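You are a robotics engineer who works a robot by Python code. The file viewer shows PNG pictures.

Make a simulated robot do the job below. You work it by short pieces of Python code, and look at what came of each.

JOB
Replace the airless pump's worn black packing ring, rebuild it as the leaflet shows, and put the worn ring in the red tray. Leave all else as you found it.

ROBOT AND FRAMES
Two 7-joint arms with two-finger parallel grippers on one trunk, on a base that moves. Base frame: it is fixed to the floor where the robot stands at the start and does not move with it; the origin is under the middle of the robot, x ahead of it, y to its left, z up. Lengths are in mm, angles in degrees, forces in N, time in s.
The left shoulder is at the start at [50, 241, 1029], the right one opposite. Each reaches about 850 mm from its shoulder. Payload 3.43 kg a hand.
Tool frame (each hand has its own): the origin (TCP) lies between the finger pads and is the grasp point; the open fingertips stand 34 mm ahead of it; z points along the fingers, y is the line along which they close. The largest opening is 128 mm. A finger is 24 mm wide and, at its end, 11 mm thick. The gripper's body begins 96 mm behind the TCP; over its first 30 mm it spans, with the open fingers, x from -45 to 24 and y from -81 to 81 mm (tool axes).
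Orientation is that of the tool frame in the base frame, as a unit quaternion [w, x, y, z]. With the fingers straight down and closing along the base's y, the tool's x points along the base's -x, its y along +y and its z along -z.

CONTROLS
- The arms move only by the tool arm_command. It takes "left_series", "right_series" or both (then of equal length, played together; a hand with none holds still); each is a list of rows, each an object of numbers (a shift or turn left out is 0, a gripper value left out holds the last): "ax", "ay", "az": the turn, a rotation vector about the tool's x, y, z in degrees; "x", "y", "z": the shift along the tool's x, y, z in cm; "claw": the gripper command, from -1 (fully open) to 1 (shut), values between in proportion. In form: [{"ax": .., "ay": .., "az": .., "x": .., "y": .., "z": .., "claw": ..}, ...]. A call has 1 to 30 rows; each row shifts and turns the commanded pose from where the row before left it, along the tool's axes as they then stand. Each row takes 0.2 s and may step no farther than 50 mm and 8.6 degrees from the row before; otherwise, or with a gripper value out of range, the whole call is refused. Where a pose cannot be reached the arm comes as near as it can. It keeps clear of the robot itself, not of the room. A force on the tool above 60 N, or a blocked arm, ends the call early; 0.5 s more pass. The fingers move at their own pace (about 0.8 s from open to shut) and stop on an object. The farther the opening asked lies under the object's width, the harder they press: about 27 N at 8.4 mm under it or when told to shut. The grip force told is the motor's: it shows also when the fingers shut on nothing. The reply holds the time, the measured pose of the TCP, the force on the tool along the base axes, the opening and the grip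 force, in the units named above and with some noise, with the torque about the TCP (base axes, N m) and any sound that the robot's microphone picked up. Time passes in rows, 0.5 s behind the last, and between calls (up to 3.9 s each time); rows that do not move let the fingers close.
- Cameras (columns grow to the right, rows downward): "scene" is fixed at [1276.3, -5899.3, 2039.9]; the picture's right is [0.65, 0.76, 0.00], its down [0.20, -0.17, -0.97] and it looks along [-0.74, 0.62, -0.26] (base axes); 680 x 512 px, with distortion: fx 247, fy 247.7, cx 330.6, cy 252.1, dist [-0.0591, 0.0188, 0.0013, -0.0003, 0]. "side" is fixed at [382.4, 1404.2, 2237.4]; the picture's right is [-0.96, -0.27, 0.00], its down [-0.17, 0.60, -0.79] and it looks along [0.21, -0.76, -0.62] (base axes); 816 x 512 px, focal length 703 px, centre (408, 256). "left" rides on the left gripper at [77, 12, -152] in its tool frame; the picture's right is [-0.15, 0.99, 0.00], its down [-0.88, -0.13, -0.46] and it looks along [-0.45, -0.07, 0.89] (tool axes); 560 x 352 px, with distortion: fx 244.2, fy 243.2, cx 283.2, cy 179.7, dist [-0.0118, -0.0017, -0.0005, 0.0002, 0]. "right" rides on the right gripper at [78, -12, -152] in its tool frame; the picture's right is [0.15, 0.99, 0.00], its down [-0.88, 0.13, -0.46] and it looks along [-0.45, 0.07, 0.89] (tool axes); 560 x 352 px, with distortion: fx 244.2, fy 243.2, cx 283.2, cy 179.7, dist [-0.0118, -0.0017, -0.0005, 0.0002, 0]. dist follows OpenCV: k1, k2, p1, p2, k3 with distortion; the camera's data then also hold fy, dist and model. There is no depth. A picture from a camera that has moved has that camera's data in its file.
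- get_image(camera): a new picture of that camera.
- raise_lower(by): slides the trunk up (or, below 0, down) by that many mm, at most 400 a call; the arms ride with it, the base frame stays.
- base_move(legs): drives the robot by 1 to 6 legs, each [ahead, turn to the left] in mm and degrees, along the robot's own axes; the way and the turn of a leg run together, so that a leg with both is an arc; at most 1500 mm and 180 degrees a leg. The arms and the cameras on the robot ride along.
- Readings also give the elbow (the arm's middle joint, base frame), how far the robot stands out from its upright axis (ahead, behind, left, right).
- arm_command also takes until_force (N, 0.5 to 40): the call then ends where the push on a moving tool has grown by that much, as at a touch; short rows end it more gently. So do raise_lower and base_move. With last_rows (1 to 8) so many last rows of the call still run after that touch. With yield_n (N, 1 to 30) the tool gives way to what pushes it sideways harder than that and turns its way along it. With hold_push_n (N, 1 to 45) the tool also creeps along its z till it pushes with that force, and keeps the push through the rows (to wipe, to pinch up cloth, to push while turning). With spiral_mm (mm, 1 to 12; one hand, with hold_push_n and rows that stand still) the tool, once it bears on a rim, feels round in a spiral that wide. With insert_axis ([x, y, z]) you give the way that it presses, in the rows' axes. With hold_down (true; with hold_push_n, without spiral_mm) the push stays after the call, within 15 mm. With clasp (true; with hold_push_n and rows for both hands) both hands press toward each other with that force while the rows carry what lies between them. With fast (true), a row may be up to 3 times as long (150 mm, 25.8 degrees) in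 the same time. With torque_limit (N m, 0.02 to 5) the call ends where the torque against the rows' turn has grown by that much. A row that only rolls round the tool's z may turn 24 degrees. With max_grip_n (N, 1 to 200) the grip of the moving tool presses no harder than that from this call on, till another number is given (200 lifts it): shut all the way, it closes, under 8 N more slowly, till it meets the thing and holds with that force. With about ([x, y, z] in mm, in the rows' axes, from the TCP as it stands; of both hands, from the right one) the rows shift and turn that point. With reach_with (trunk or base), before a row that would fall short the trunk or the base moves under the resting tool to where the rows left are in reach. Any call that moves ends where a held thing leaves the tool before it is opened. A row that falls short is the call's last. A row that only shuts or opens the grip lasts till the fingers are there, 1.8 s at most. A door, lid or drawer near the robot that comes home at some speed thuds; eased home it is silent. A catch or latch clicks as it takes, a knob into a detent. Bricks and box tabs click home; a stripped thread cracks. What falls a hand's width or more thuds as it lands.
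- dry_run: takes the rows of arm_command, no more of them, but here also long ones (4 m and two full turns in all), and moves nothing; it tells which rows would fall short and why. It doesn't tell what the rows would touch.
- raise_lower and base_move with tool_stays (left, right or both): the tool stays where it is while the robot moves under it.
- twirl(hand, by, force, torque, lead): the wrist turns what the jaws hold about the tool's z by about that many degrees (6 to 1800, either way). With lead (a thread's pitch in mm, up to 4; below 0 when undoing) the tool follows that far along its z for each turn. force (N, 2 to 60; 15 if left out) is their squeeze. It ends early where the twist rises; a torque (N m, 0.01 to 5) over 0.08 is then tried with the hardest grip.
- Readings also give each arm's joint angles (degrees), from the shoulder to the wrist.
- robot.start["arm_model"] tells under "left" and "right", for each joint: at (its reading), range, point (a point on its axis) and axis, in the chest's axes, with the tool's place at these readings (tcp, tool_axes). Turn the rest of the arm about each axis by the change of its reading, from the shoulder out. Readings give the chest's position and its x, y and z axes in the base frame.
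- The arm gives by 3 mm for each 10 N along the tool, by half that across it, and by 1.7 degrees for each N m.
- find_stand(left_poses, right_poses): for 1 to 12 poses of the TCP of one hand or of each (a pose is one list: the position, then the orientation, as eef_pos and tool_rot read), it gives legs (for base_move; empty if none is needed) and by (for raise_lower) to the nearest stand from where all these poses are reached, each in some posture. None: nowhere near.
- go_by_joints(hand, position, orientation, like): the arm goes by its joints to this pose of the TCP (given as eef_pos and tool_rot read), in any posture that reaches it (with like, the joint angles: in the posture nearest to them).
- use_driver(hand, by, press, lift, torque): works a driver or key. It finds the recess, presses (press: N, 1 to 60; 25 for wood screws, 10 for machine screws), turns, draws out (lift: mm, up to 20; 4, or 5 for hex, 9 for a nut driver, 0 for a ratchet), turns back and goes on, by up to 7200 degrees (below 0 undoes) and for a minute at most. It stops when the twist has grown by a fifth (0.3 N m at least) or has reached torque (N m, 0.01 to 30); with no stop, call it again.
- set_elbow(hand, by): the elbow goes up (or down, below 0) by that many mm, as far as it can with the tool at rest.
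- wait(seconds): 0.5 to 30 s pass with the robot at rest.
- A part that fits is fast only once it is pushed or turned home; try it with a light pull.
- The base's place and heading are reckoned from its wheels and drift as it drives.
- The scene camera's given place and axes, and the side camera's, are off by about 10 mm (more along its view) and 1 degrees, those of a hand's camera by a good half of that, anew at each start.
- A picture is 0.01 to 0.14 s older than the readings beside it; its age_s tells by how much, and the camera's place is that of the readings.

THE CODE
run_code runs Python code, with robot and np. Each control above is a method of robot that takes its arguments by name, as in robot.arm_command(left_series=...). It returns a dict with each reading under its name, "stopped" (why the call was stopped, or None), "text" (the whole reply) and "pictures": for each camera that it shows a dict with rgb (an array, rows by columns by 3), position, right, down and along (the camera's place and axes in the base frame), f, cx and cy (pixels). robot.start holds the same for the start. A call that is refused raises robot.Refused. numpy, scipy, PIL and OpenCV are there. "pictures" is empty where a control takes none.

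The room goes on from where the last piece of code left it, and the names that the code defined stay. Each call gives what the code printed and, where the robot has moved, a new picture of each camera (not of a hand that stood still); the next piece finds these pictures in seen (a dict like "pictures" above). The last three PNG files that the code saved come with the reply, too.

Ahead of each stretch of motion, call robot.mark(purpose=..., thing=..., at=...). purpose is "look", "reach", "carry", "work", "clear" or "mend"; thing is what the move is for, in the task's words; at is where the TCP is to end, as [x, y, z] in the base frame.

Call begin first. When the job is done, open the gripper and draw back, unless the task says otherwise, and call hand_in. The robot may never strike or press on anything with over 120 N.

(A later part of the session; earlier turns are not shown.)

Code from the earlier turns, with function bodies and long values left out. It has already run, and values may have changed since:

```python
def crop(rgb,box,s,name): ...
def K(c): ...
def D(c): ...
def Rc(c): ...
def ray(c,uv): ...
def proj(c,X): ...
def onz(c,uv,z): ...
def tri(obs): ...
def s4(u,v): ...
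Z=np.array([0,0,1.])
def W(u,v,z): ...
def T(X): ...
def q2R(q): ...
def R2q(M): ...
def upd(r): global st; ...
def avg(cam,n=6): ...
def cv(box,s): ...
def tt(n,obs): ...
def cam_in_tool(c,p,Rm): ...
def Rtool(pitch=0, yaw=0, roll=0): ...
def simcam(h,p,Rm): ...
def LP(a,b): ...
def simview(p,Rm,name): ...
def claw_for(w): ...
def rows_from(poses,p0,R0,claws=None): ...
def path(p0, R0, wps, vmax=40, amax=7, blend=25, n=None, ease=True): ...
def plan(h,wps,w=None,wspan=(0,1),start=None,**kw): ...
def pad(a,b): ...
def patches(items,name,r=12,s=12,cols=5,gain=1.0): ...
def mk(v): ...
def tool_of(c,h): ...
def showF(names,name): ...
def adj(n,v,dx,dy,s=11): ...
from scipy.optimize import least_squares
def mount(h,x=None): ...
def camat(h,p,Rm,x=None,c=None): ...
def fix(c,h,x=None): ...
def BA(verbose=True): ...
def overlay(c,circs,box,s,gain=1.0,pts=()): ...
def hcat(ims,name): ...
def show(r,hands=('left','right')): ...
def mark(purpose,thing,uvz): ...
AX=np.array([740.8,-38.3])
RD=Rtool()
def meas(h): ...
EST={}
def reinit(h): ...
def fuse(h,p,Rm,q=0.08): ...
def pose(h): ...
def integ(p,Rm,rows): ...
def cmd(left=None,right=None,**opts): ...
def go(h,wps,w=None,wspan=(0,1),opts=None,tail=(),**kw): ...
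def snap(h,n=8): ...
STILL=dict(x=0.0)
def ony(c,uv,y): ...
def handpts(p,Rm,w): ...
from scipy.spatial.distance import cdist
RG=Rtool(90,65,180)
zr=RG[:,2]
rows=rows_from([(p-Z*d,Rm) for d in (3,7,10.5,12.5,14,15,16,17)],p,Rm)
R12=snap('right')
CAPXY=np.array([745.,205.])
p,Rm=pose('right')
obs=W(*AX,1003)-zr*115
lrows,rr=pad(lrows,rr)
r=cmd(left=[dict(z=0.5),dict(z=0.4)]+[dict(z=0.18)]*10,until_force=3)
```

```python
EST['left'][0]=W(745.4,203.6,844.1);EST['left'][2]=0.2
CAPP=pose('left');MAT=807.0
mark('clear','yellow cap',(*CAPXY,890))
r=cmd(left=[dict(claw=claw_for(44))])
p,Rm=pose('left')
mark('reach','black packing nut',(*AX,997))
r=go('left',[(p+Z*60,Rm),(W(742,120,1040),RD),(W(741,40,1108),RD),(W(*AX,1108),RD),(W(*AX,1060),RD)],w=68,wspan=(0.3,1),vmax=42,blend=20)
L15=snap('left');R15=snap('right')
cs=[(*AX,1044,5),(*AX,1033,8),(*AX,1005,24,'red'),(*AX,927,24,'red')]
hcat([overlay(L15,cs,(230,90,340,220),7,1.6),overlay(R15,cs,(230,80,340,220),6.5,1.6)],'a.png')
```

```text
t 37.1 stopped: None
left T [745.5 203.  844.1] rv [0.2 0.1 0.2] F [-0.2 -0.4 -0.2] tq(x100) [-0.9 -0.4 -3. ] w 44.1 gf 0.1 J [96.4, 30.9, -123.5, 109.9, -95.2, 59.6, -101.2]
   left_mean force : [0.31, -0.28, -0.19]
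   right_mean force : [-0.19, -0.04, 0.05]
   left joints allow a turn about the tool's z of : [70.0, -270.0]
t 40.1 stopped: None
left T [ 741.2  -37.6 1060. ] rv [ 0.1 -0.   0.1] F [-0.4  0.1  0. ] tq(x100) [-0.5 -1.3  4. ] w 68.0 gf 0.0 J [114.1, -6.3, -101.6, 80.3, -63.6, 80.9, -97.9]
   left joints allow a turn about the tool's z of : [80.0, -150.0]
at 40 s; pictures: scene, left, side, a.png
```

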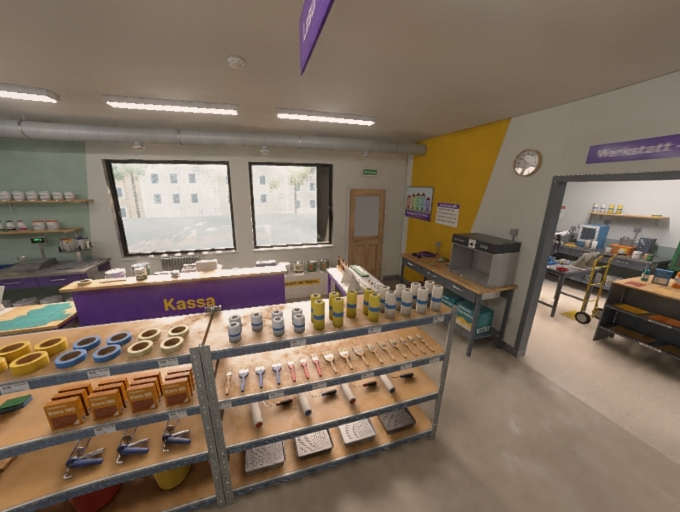

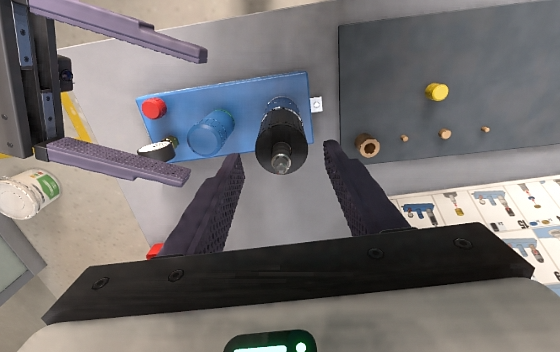

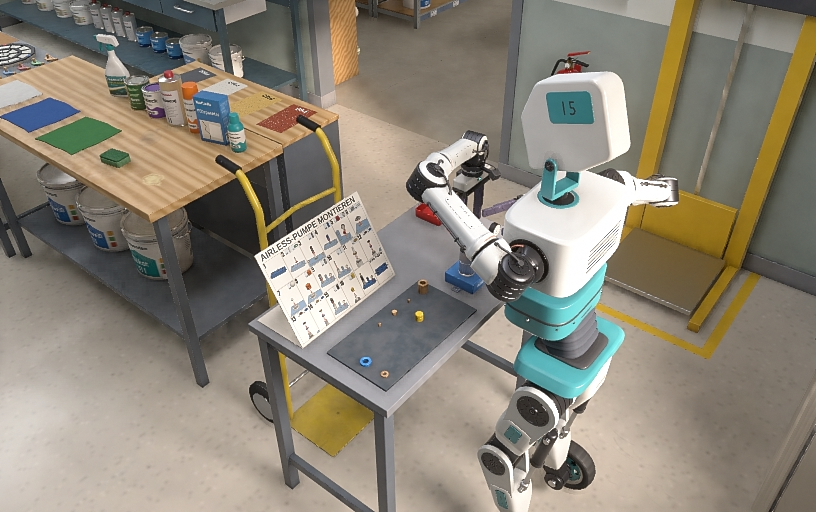

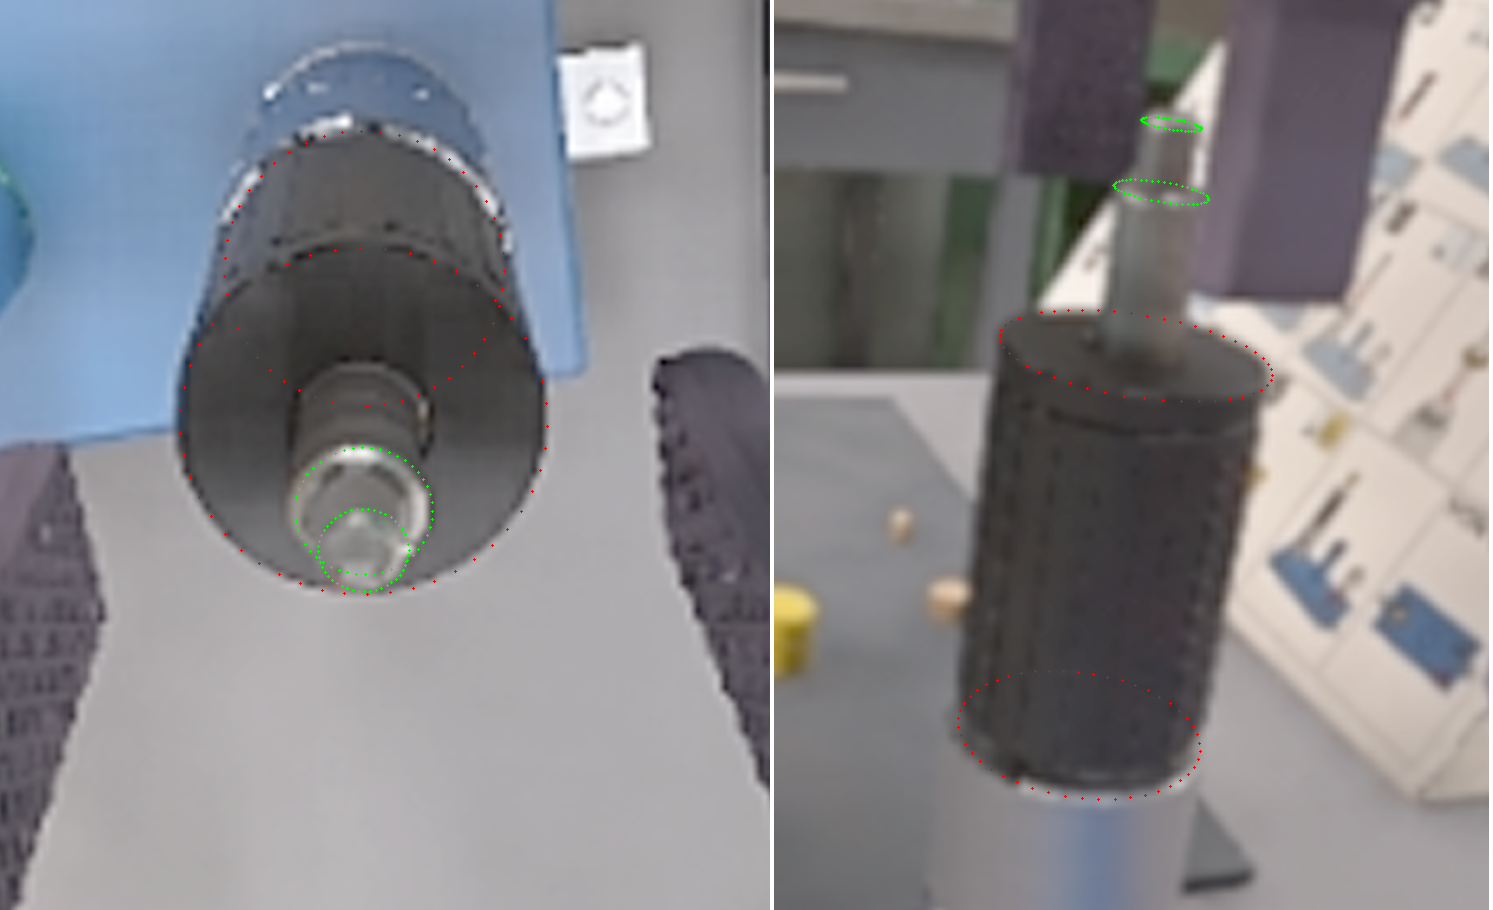

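```python
AX=np.array([740.8,-38.4])
mark('reach','black packing nut',(*AX,997))
r=go('left',[(W(*AX,997),Rtool(0,0,60))],w=62,vmax=20,amax=7.5)
r=cmd(left=[dict(claw=1.0),STILL,STILL,STILL])
R16=snap('right',16);L16=snap('left')
```

```text
t 42.6 stopped: None
left T [740.6 -37.9 996.8] rv [ 0. -0. 60.] F [ 0.2  0.3 -0.1] tq(x100) [-5. -1. -1.] w 62.1 gf 0.1 J [103.8, -6.3, -101.5, 82.3, -74.4, 79.3, -154.0]
   left joints allow a turn about the tool's z of : [20.0, -210.0]
t 43.9 stopped: None
left T [740.4 -37.8 996.7] rv [ 0.  0. 60.] F [-3.   0.9 -0.7] tq(x100) [-5.1 -3.3  1. ] w 48.9 gf 27.2 J [103.8, -6.4, -101.5, 82.1, -74.4, 79.3, -154.1]
   left_mean force : [-0.96, 0.9, 0.31]
   right_mean force : [-0.25, -0.03, -0.07]
   left joints allow a turn about the tool's z of : [20.0, -210.0]
at 44 s; pictures: scene, right, left, side
```

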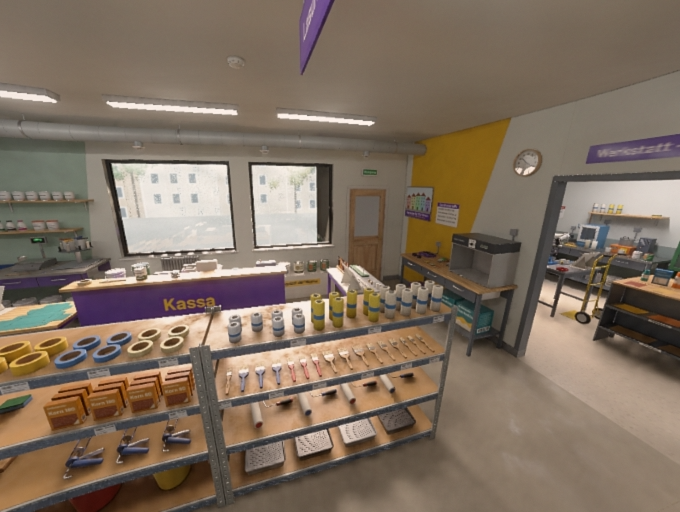

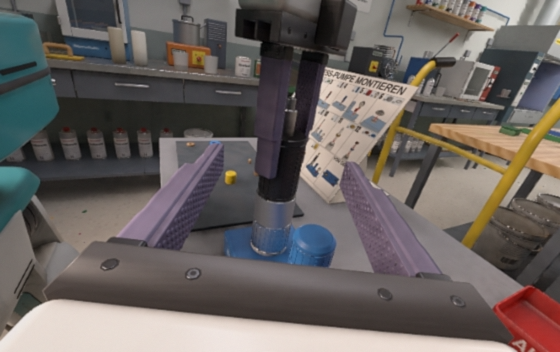

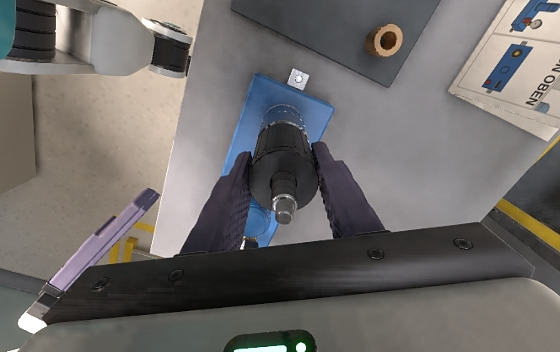

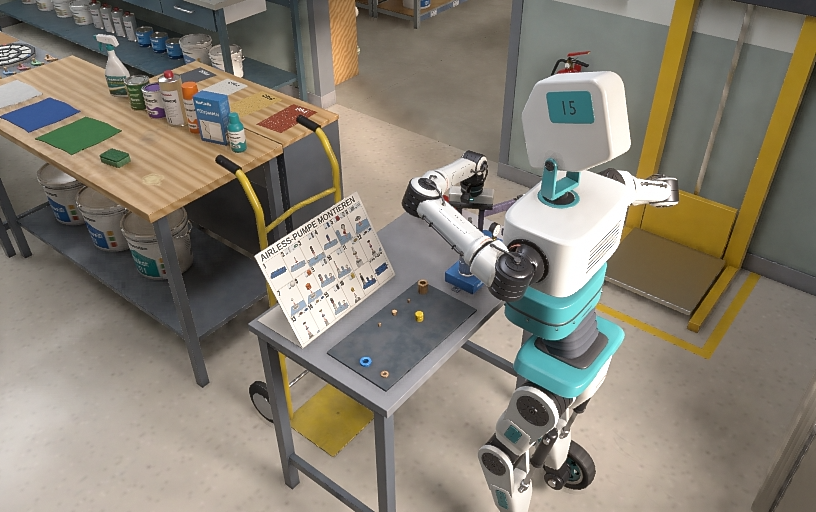

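```python
mark('work','black packing nut',(*AX,997))
r=cmd(left=[dict(az=-2.5)]*4+[dict(az=-5)]*2,torque_limit=1.2)
L17=snap('left')
if not r['stopped']:
    r=cmd(left=[dict(az=-10),dict(az=-20)]+[dict(az=-20)]*6+[dict(az=-10),STILL,STILL,STILL],torque_limit=1.0)
R18=snap('right',16);L18=snap('left')
hcat([overlay(R16,[],(240,150,320,270),7,1.6),overlay(R18,[],(240,150,320,270),7,1.6)],'a.png')
hcat([overlay(c,[],(240,95,330,230),5.5,1.9) for c in (L16,L17,L18)],'b.png')
```

```text
t 45.5 stopped: None
left T [740.5 -38.1 996.6] rv [ 0.   0.  39.9] F [-2.9  0.9  0.6] tq(x100) [-2.5 -4.3 -6. ] w 48.9 gf 27.2 J [104.8, -6.6, -102.5, 82.2, -73.2, 78.4, -134.1]
   left joints allow a turn about the tool's z of : [40.0, -190.0]
t 48.0 stopped: None
left T [740.4 -38.1 996.6] rv [  -0.     0.  -120.1] F [-0.3  0.3  0.1] tq(x100) [-0.8  1.8  6. ] w 48.9 gf 26.9 J [119.8, -12.2, -118.6, 82.0, -52.2, 64.2, 18.1]
   left_mean force : [-0.02, 0.08, -0.06]
   right_mean force : [0.22, 0.59, 0.14]
   left joints allow a turn about the tool's z of : [200.0, -30.0]
at 48 s; pictures: scene, right, left, side, a.png, b.png
```

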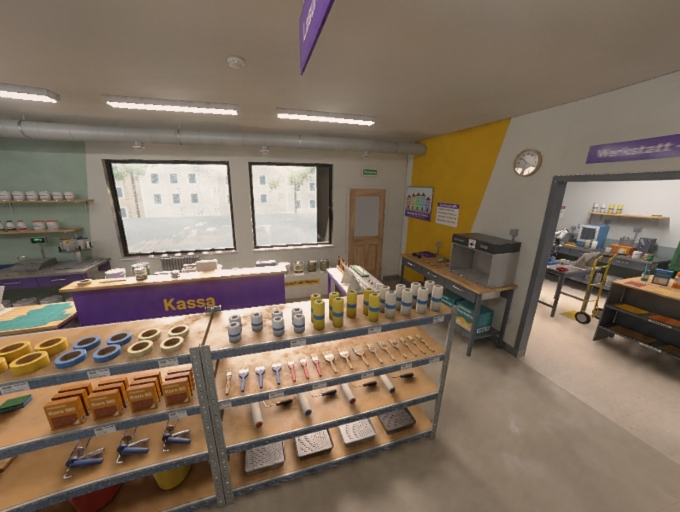

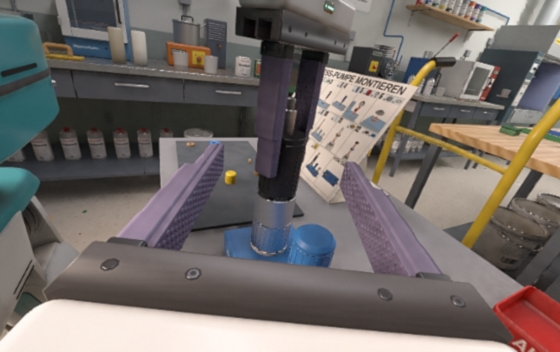

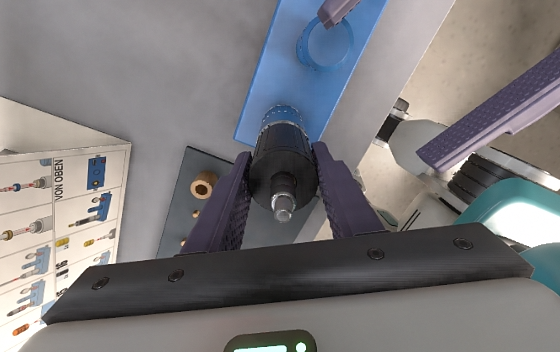

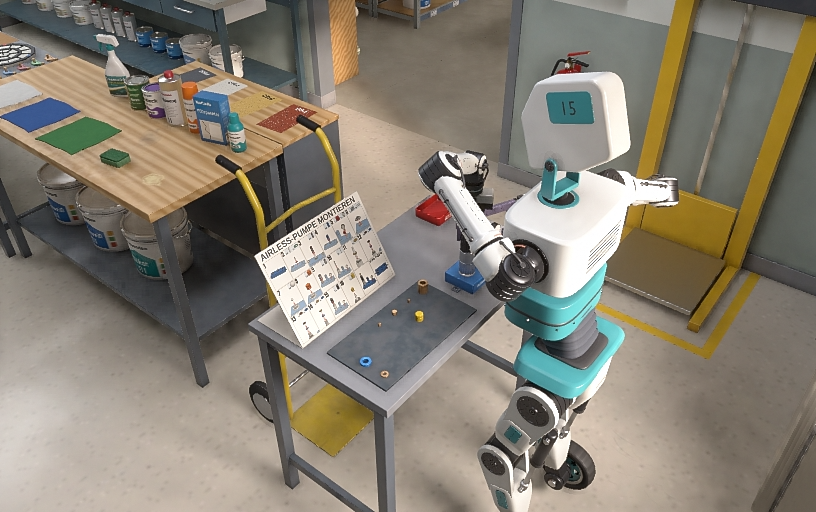

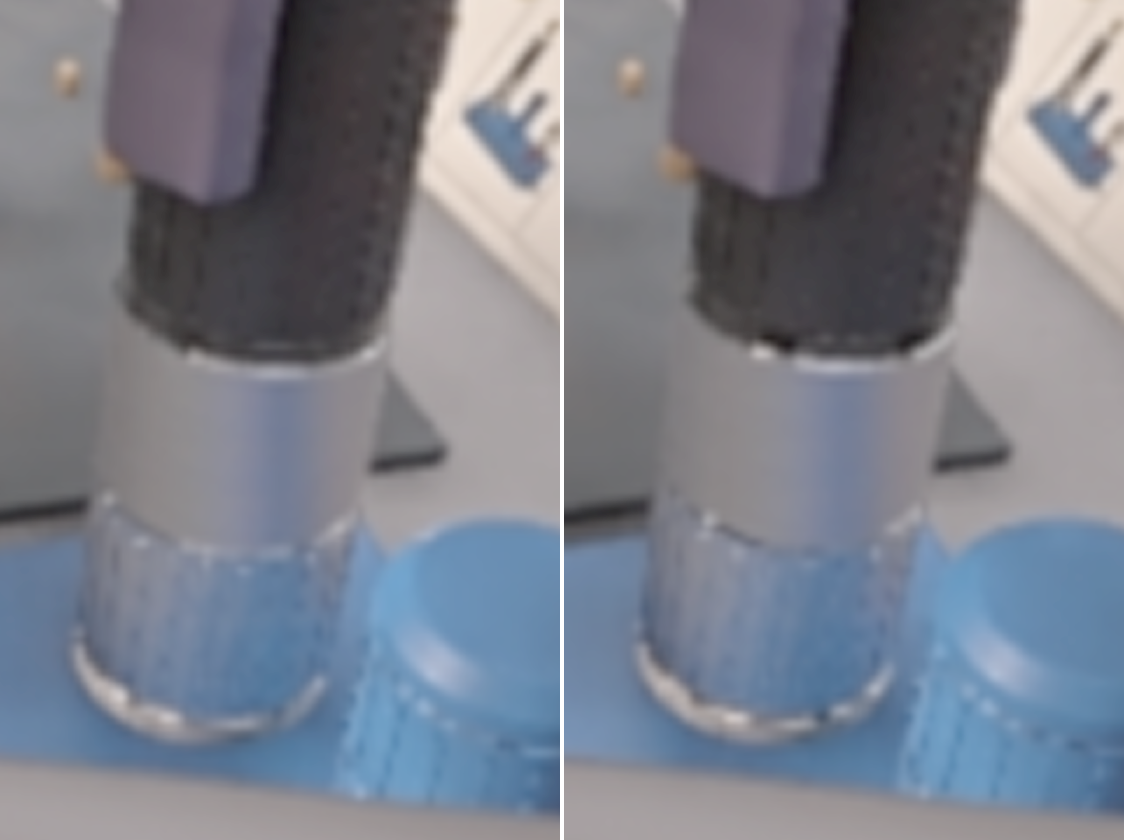

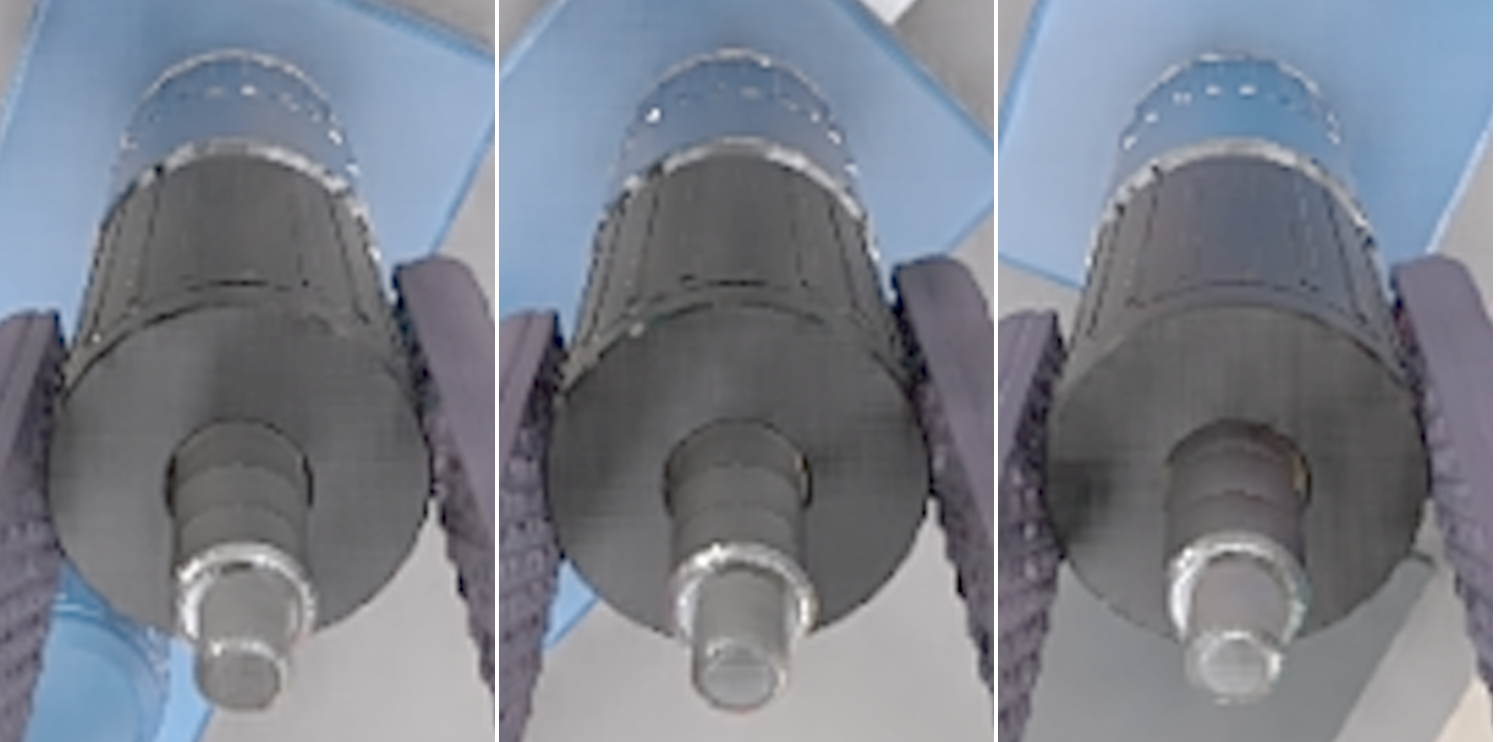

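```python
z0=T(pose('left')[0])[2]
r=cmd(left=[dict(z=-0.12)]*7,until_force=7)
R19=snap('right',16);L19=snap('left')
hcat([overlay(c,[],(245,160,315,265),7,1.6) for c in (R16,R18,R19)],'a.png')
```

```text
t 49.4 stopped: stopped in row 4 (left hand): the force on the tool changed by as much as was asked; the commanded pose now lies on the row's line, as far along as the tool got
left T [740.2 -38.3 996.5] rv [  -0.1    0.  -120.2] F [-0.9 -0.2 -1. ] tq(x100) [ 1.8  0.8 -3. ] w 48.9 gf 27.4 J [119.8, -12.1, -118.6, 82.0, -52.3, 64.3, 18.0]
   left joints allow a turn about the tool's z of : [200.0, -30.0]
   stopped in row 4 (left hand) : the force on the tool changed by as much as was asked; the commanded pose now lies on the row's line, as far along as the tool got
at 49 s; pictures: scene, side, a.png
```

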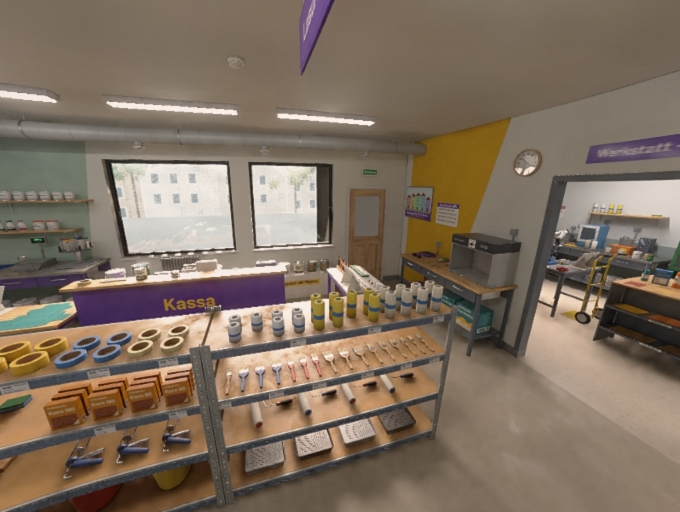

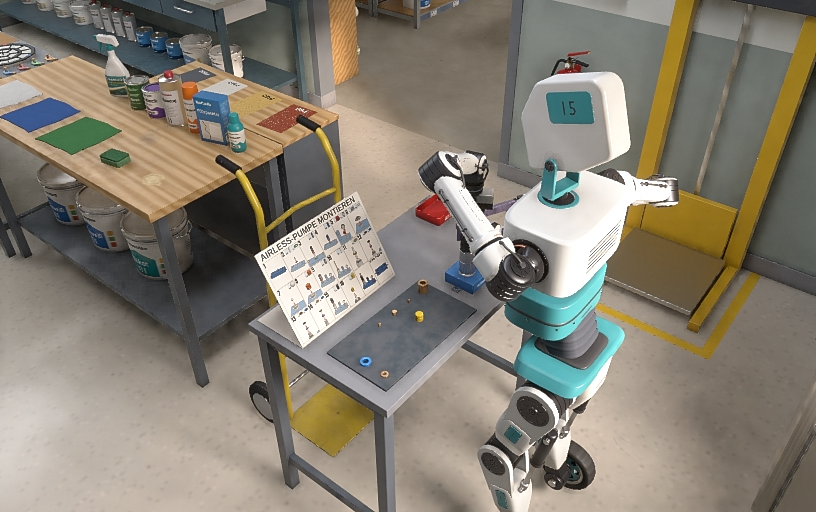

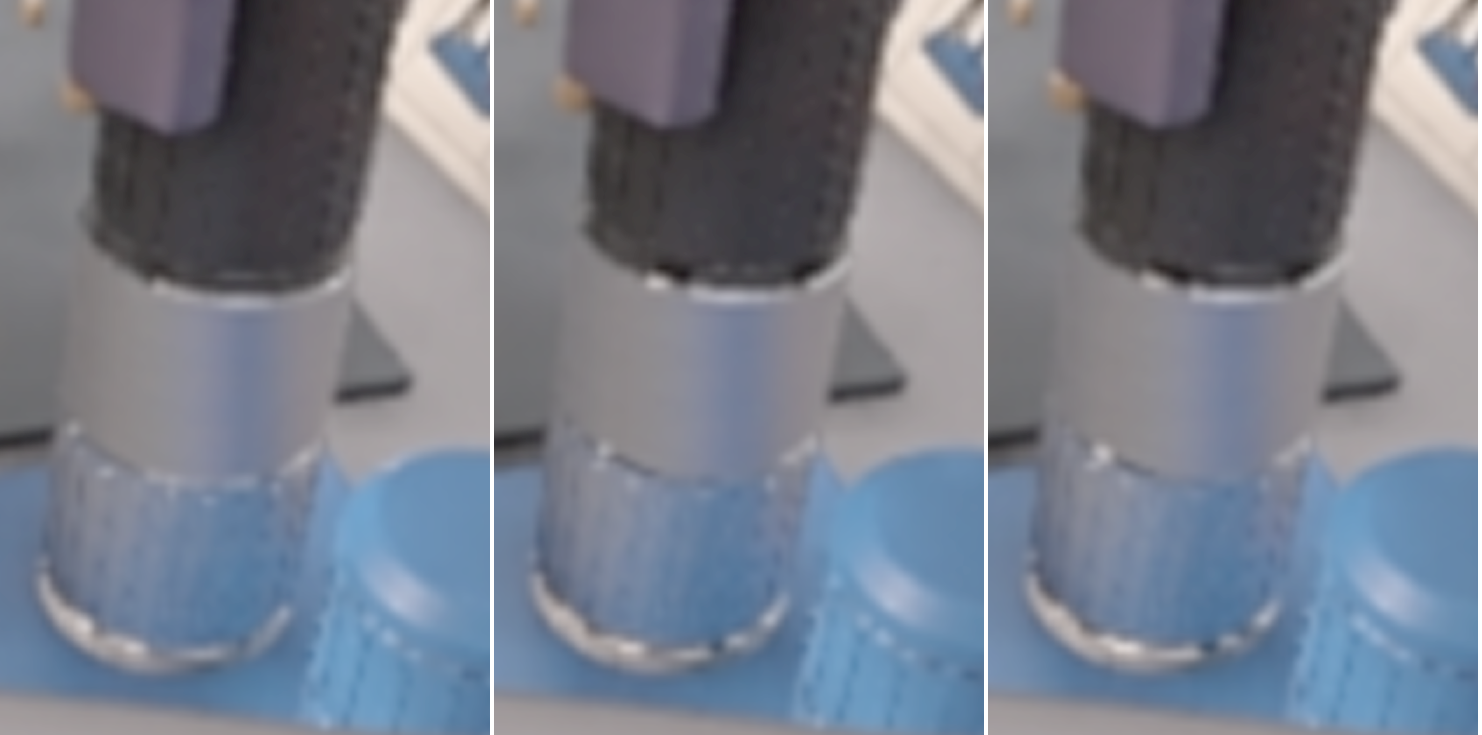

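```python
R19=snap('right',30)
def gray(c): return c['rgb'].astype(float).mean(2)
def shift(a,b,box):
    A=gray(a).astype(np.float32);B=gray(b).astype(np.float32)
    x0,y0,x1,y1=box;best=[]
    from scipy.ndimage import map_coordinates
    yy,xx=np.mgrid[y0:y1,x0:x1].astype(float);t=A[y0:y1,x0:x1]
    def res(p): 
        w=map_coordinates(B,[yy+p[1],xx+p[0]],order=3);return (w*p[2]+p[3]-t).ravel()
    s=least_squares(res,[0,0,1,0],diff_step=None,x_scale=[1,1,0.1,10]);return np.round(s.x[:2],2).tolist(),round(float(np.sqrt((s.fun**2).mean())),1)
for n,b in dict(matcorner=(296,208,308,222),filter=(300,222,338,268),leaflet=(305,150,350,185),finger=(255,168,280,183),nutbot=(262,195,292,206),cylmid=(256,220,288,235),cylbot=(251,240,285,260),rod=(284,92,298,115)).items():
    print(n,shift(R16,R18,b),shift(R16,R19,b))
d=np.abs(R19['rgb'].astype(float)-R16['rgb'].astype(float))*5
dd=dict(R19);dd['rgb']=np.clip(d,0,255).astype(np.uint8)
hcat([overlay(c,[],(245,185,305,265),9,1.3) for c in (R16,R19,dd)],'a.png')
```

```text
matcorner ([0.01, -0.04], 1.1) ([0.0, -0.14], 1.4)
filter ([-0.05, -0.43], 4.3) ([-0.02, -0.55], 4.5)
leaflet ([-0.01, -0.06], 2.9) ([0.01, -0.15], 3.0)
finger ([0.01, -0.58], 3.0) ([0.12, -0.75], 3.2)
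nutbot ([0.21, -0.89], 7.9) ([0.0, -0.88], 7.4)
cylmid ([-0.01, -3.6], 7.0) ([-0.15, 5.83], 7.6)
cylbot ([0.0, 0.0], 6.7) ([-0.01, -0.02], 7.6)
rod ([0.03, -0.2], 10.8) ([0.07, -0.24], 9.4)
at 49 s; pictures: a.png
```

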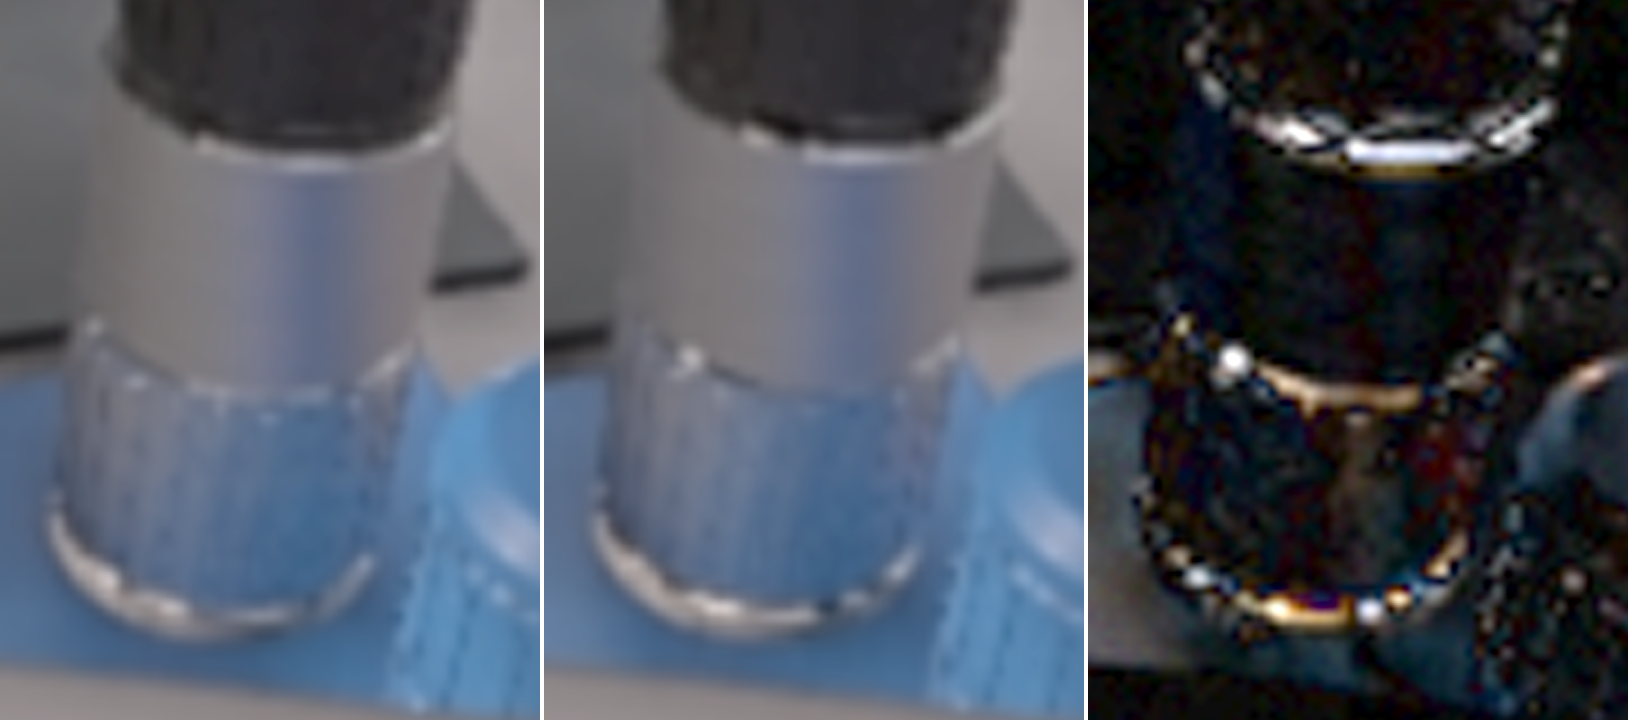

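```python
def avgf(cam,n=30):
    return np.mean([robot.get_image(camera=cam)['pictures'][cam]['rgb'].astype(float) for i in range(n)],0)
A0=avgf('right');B0=avgf('left',12)
r=cmd(left=[dict(az=-4),STILL,STILL,STILL],torque_limit=1.0)
A1=avgf('right');B1=avgf('left',12)
def asim(a): return dict(R19,rgb=np.clip(a,0,255).astype(np.uint8))
hcat([overlay(asim(a),[],(245,140,310,265),7,1.3) for a in (A0,A1,128+6*(A1-A0))],'a.png')
```

```text
t 50.2 stopped: None
left T [740.4 -38.4 996.6] rv [  -0.1   -0.  -124. ] F [-0.3 -2.8  1. ] tq(x100) [ 5.4  0.1 -2. ] w 48.9 gf 26.8 J [120.2, -12.3, -119.0, 82.1, -51.6, 63.9, 21.4]
   left_mean force : [-1.3, -2.16, 0.14]
   right_mean force : [0.01, 0.02, 0.14]
   left joints allow a turn about the tool's z of : [200.0, -30.0]
at 50 s; pictures: scene, left, side, a.png
```

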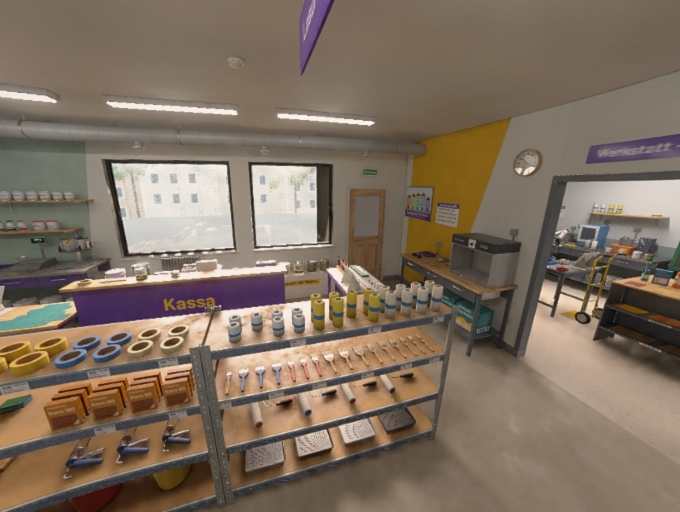

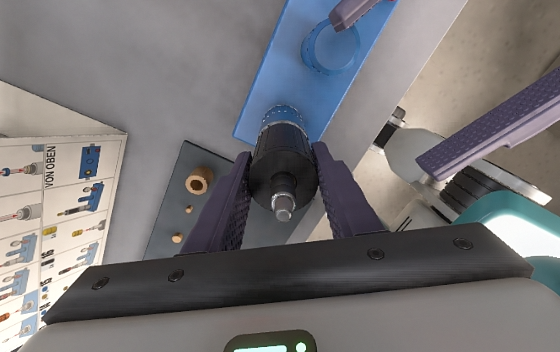

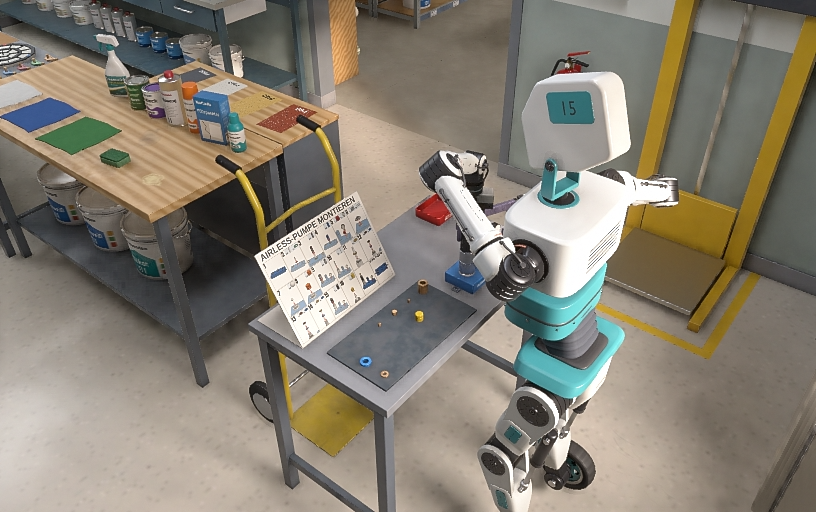

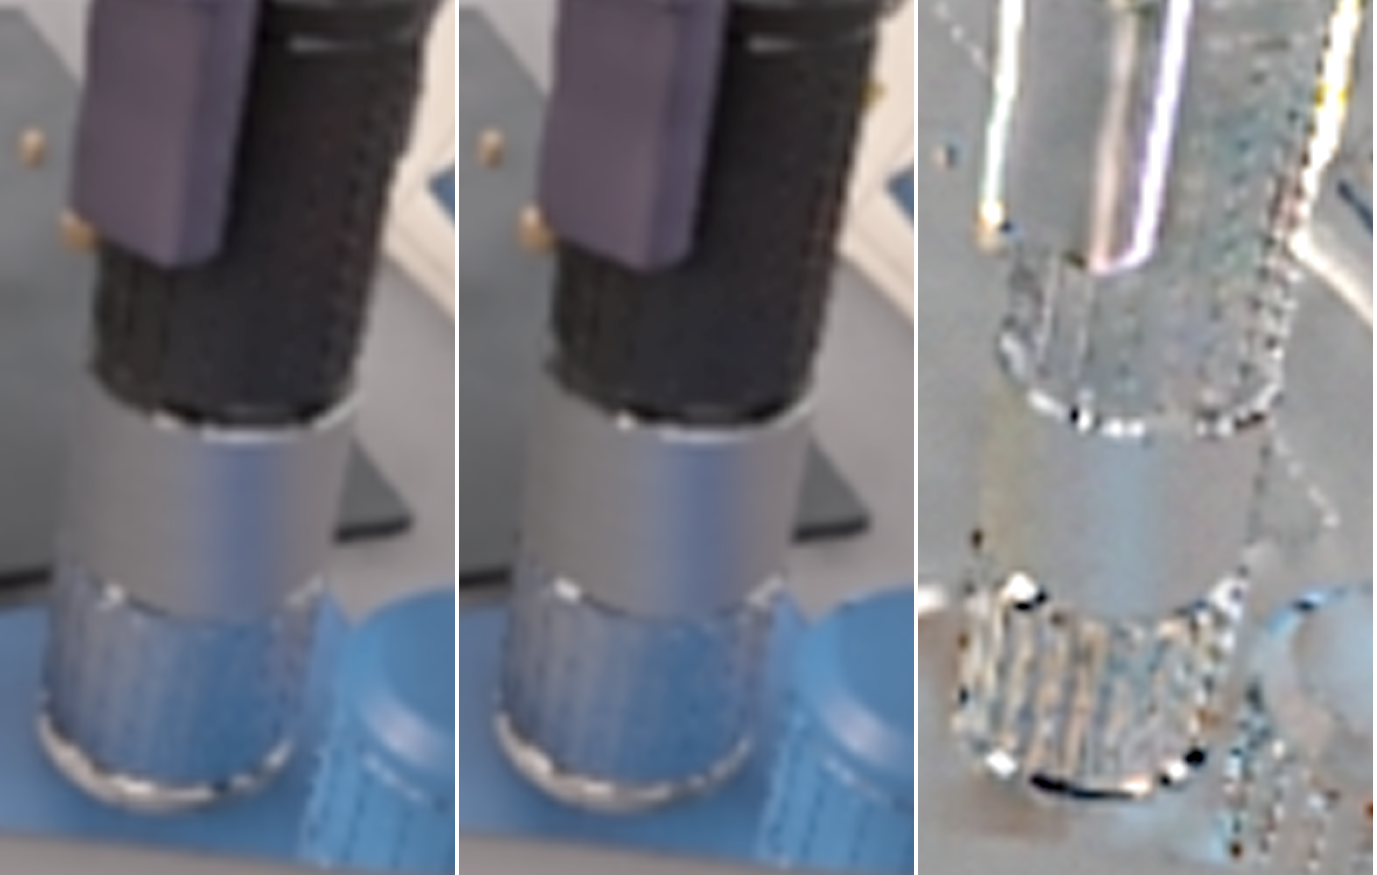

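```python
mark('mend','pump cylinder, turned back home',(*AX,997))
r=cmd(left=[dict(az=10)]+[dict(az=20)]*7+[dict(az=10),dict(az=6)]+[dict(az=3)]*10+[STILL,STILL],torque_limit=0.25)
print(r['text'])
A2=avgf('right')
R20=dict(R19,rgb=A2.round().astype(np.uint8))
for n,b in dict(matcorner=(296,208,308,222),filter=(300,222,338,268),leaflet=(305,150,350,185),finger=(255,168,280,183),nutbot=(262,195,292,206),cylbot=(251,240,285,260)).items():
    print(n,shift(R16,R20,b))
hcat([overlay(asim(a),[],(245,140,310,265),7,1.3) for a in (R16['rgb'],A2,128+6*(A2-R16['rgb']))],'a.png')
```

```text
t 54.2 stopped: stopped in row 17 (left hand): the torque grew by the amount asked; the commanded pose is now the measured one
left T [740.2 -37.9 997.3] rv [-0.  -0.  60.2] F [-1.1 -0.8 -0.3] tq(x100) [ -0.9  -0.4 -15. ] w 48.9 gf 27.1 J [103.2, -6.2, -100.4, 82.2, -75.2, 80.4, -153.9]
   left joints allow a turn about the tool's z of : [20.0, -230.0]
   stopped in row 17 (left hand) : the torque grew by the amount asked; the commanded pose is now the measured one
t: 54.2
left_eef_pos: [666.3, -322.4, 996.7]
left_tool_rot: [0.0, 0.663, 0.748, 0.0]
left_wrist_force: [-1.3, -0.3, -0.3]
left_ft_torque: [-0.01, 0.0, -0.15]
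left_grip_width: 48.9
left_grasp_force: 27.1
left_joint angles: [103.2, -6.2, -100.4, 82.2, -75.2, 80.4, -153.9]
left_elbow: [746.5, -38.0, 1278.2]
right_eef_pos: [580.6, -398.6, 1002.5]
right_tool_rot: [-0.253, 0.661, 0.253, 0.66]
right_wrist_force: [0.0, 0.3, 0.4]
right_ft_torque: [0.02, -0.05, -0.03]
right_grip_width: 100.4
right_grasp_force: 0.0
right_joint angles: [-42.1, 62.1, 12.5, 120.6, -19.8, 45.2, -111.9]
right_elbow: [116.6, -534.8, 1094.2]
left joints allow a turn about the tool's z of: [20.0, -230.0]
trunk travel left (down, up): [-382.0, 19.0]
robot x, y, heading: [352.0, -73.8, -23.0]
stands out: [457.0, 280.0, 297.0, 588.0]
chest position: [351.0, -71.9, 1210.8]
chest axes: [[0.9192, -0.3939, 0.0001], [0.3939, 0.9192, 0.0], [-0.0001, 0.0, 1.0]]
stopped in row 17 (left hand): the torque grew by the amount asked; the commanded pose is now the measured one
matcorner ([0.0, 0.0], 1.6)
filter ([-0.01, -0.08], 2.9)
leaflet ([-0.01, -0.09], 2.2)
finger ([-0.13, -0.15], 1.8)
nutbot ([-0.0, -0.0], 6.0)
cylbot ([0.0, -0.05], 3.2)
at 54 s; pictures: scene, left, side, a.png
```

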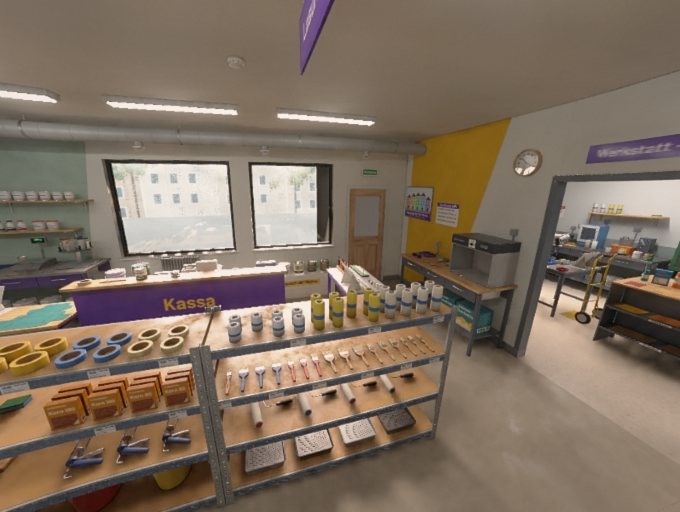

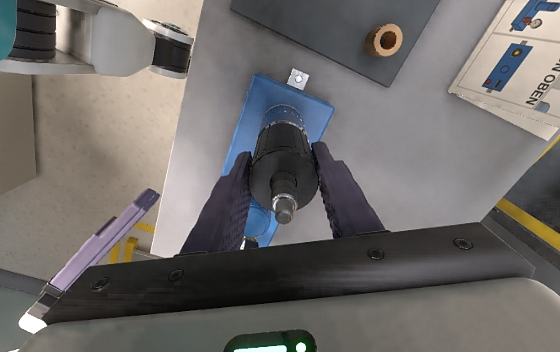

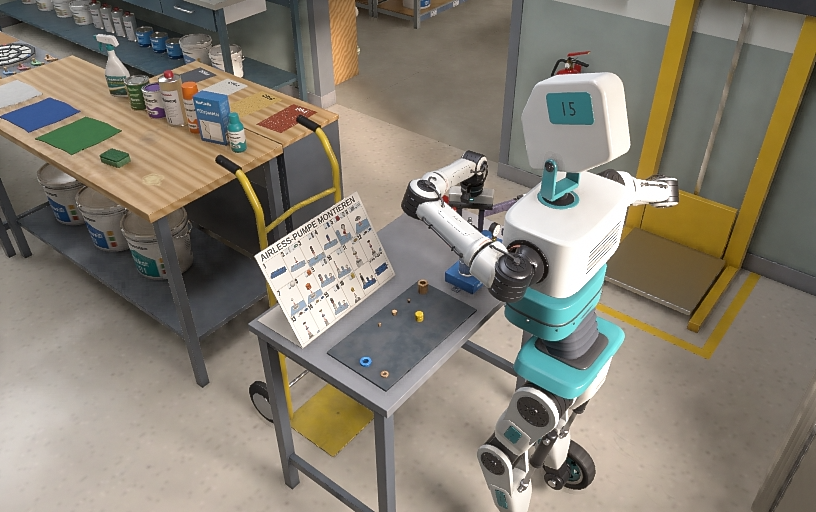

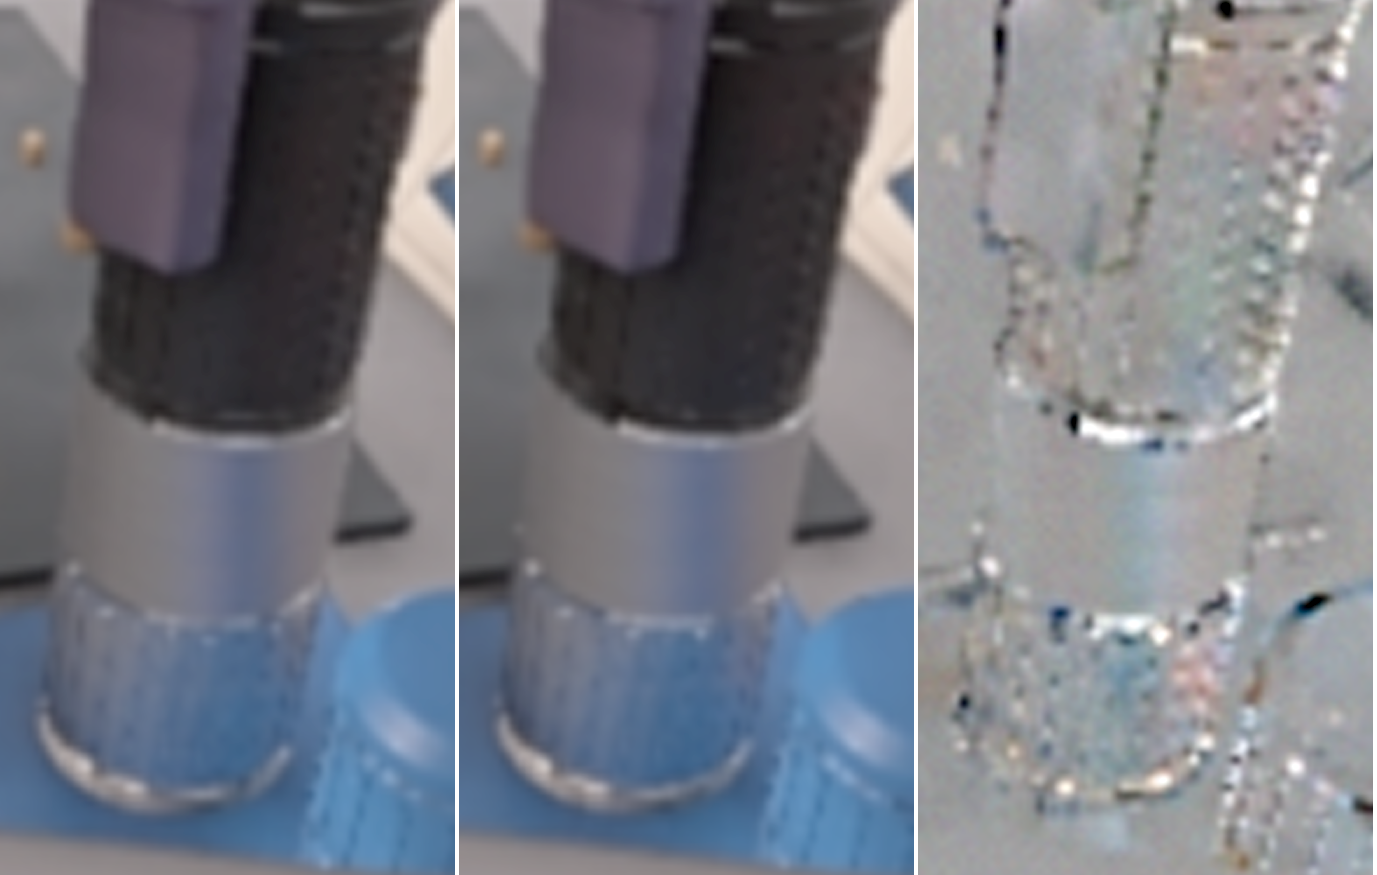

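```python
def filt_clear(p,Rm,w):
    pts=[[x,s*(w/2+t),z] for x in(-12,12) for s in(-1,1) for t in(0,11) for z in np.linspace(34,-6,9)]+[[x,s*(w/2+t),z] for x in(-12,12) for s in(-1,1) for t in(0,18) for z in np.linspace(-6,-96,19)]
    pts+=[[x,y,z] for x in(-45,-10,24) for y in np.linspace(-85,85,18) for z in(-96,-111,-126,-150,-175)]
    X=np.array([T(q) for q in p+np.array(pts)@Rm.T]);out=[]
    for (u,v,rad,top) in((740.2,-133.4,20,937),(702,-218,13,868),(765,-217,26,928)):
        dr=np.hypot(X[:,0]-u,X[:,1]-v)-rad;dz=X[:,2]-top
        out.append(np.where((dr>0)&(dz>0),np.hypot(dr,dz),np.maximum(dr,dz)).min())
    return np.round(out+[X[:,2].min()-841])
for yaw in (36,):
  for pitch in (60,68,75,82,90):
    Rg=Rtool(pitch,yaw,180);z_=Rg[:,2];pg=W(*AX,903)-z_*20
    wps=[(pg-z_*75+Z*45,Rg),(pg-z_*55,Rg),(pg,Rg)]
    rows=plan('right',wps);ps=path(*pose('right'),wps)
    lc_=min(cdist(handpts(pg,Rg,50),handpts(W(*AX,997),Rtool(0,0,a),58)).min() for a in range(-130,70,10))
    print(yaw,pitch,len(rows),np.min([filt_clear(p,Rm,64) for p,Rm in ps],0),round(lc_),robot.dry_run(right_series=rows)['text'])
hcat([overlay(L15,[(740.2,-133.4,934,20),(740.2,-133.4,845,20)],(175,95,250,170),10,1.3),overlay(R15,[(740.2,-133.4,934,20),(*AX,885,25),(*AX,845,25),(*AX,926,25)],(240,185,345,270),8,1.3)],'a.png')
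```

```text
36 60 11 [ 7. 60. 49. 45.] 20 right hand would fall short: row 5, 6, 7 (row 5: joint 1, 4 at its end (1 is at the shoulder); short by 7.0 mm and 5.0 degrees; another posture of the arm reaches the last pose; with reach_with the robot looks for a place from which the rows are in reach)
36 68 10 [ 7. 45. 49. 46.] 28 right hand would fall short: row 5, 6 (row 5: joint 4 at its end (1 is at the shoulder); short by 7.0 mm and 4.0 degrees; another posture of the arm reaches the last pose; with reach_with the robot looks for a place from which the rows are in reach)
36 75 9 [ 7. 34. 48. 47.] 35 right hand would fall short: row 5 (row 5: joint 4 at its end (1 is at the shoulder); short by 7.0 mm and 4.0 degrees; another posture of the arm reaches the last pose; with reach_with the robot looks for a place from which the rows are in reach)
36 82 9 [ 7. 26. 47. 34.] 42 every row is in reach
36 90 9 [ 7. 25. 46. 17.] 48 every row is in reach
at 54 s; pictures: scene, side, a.png
```

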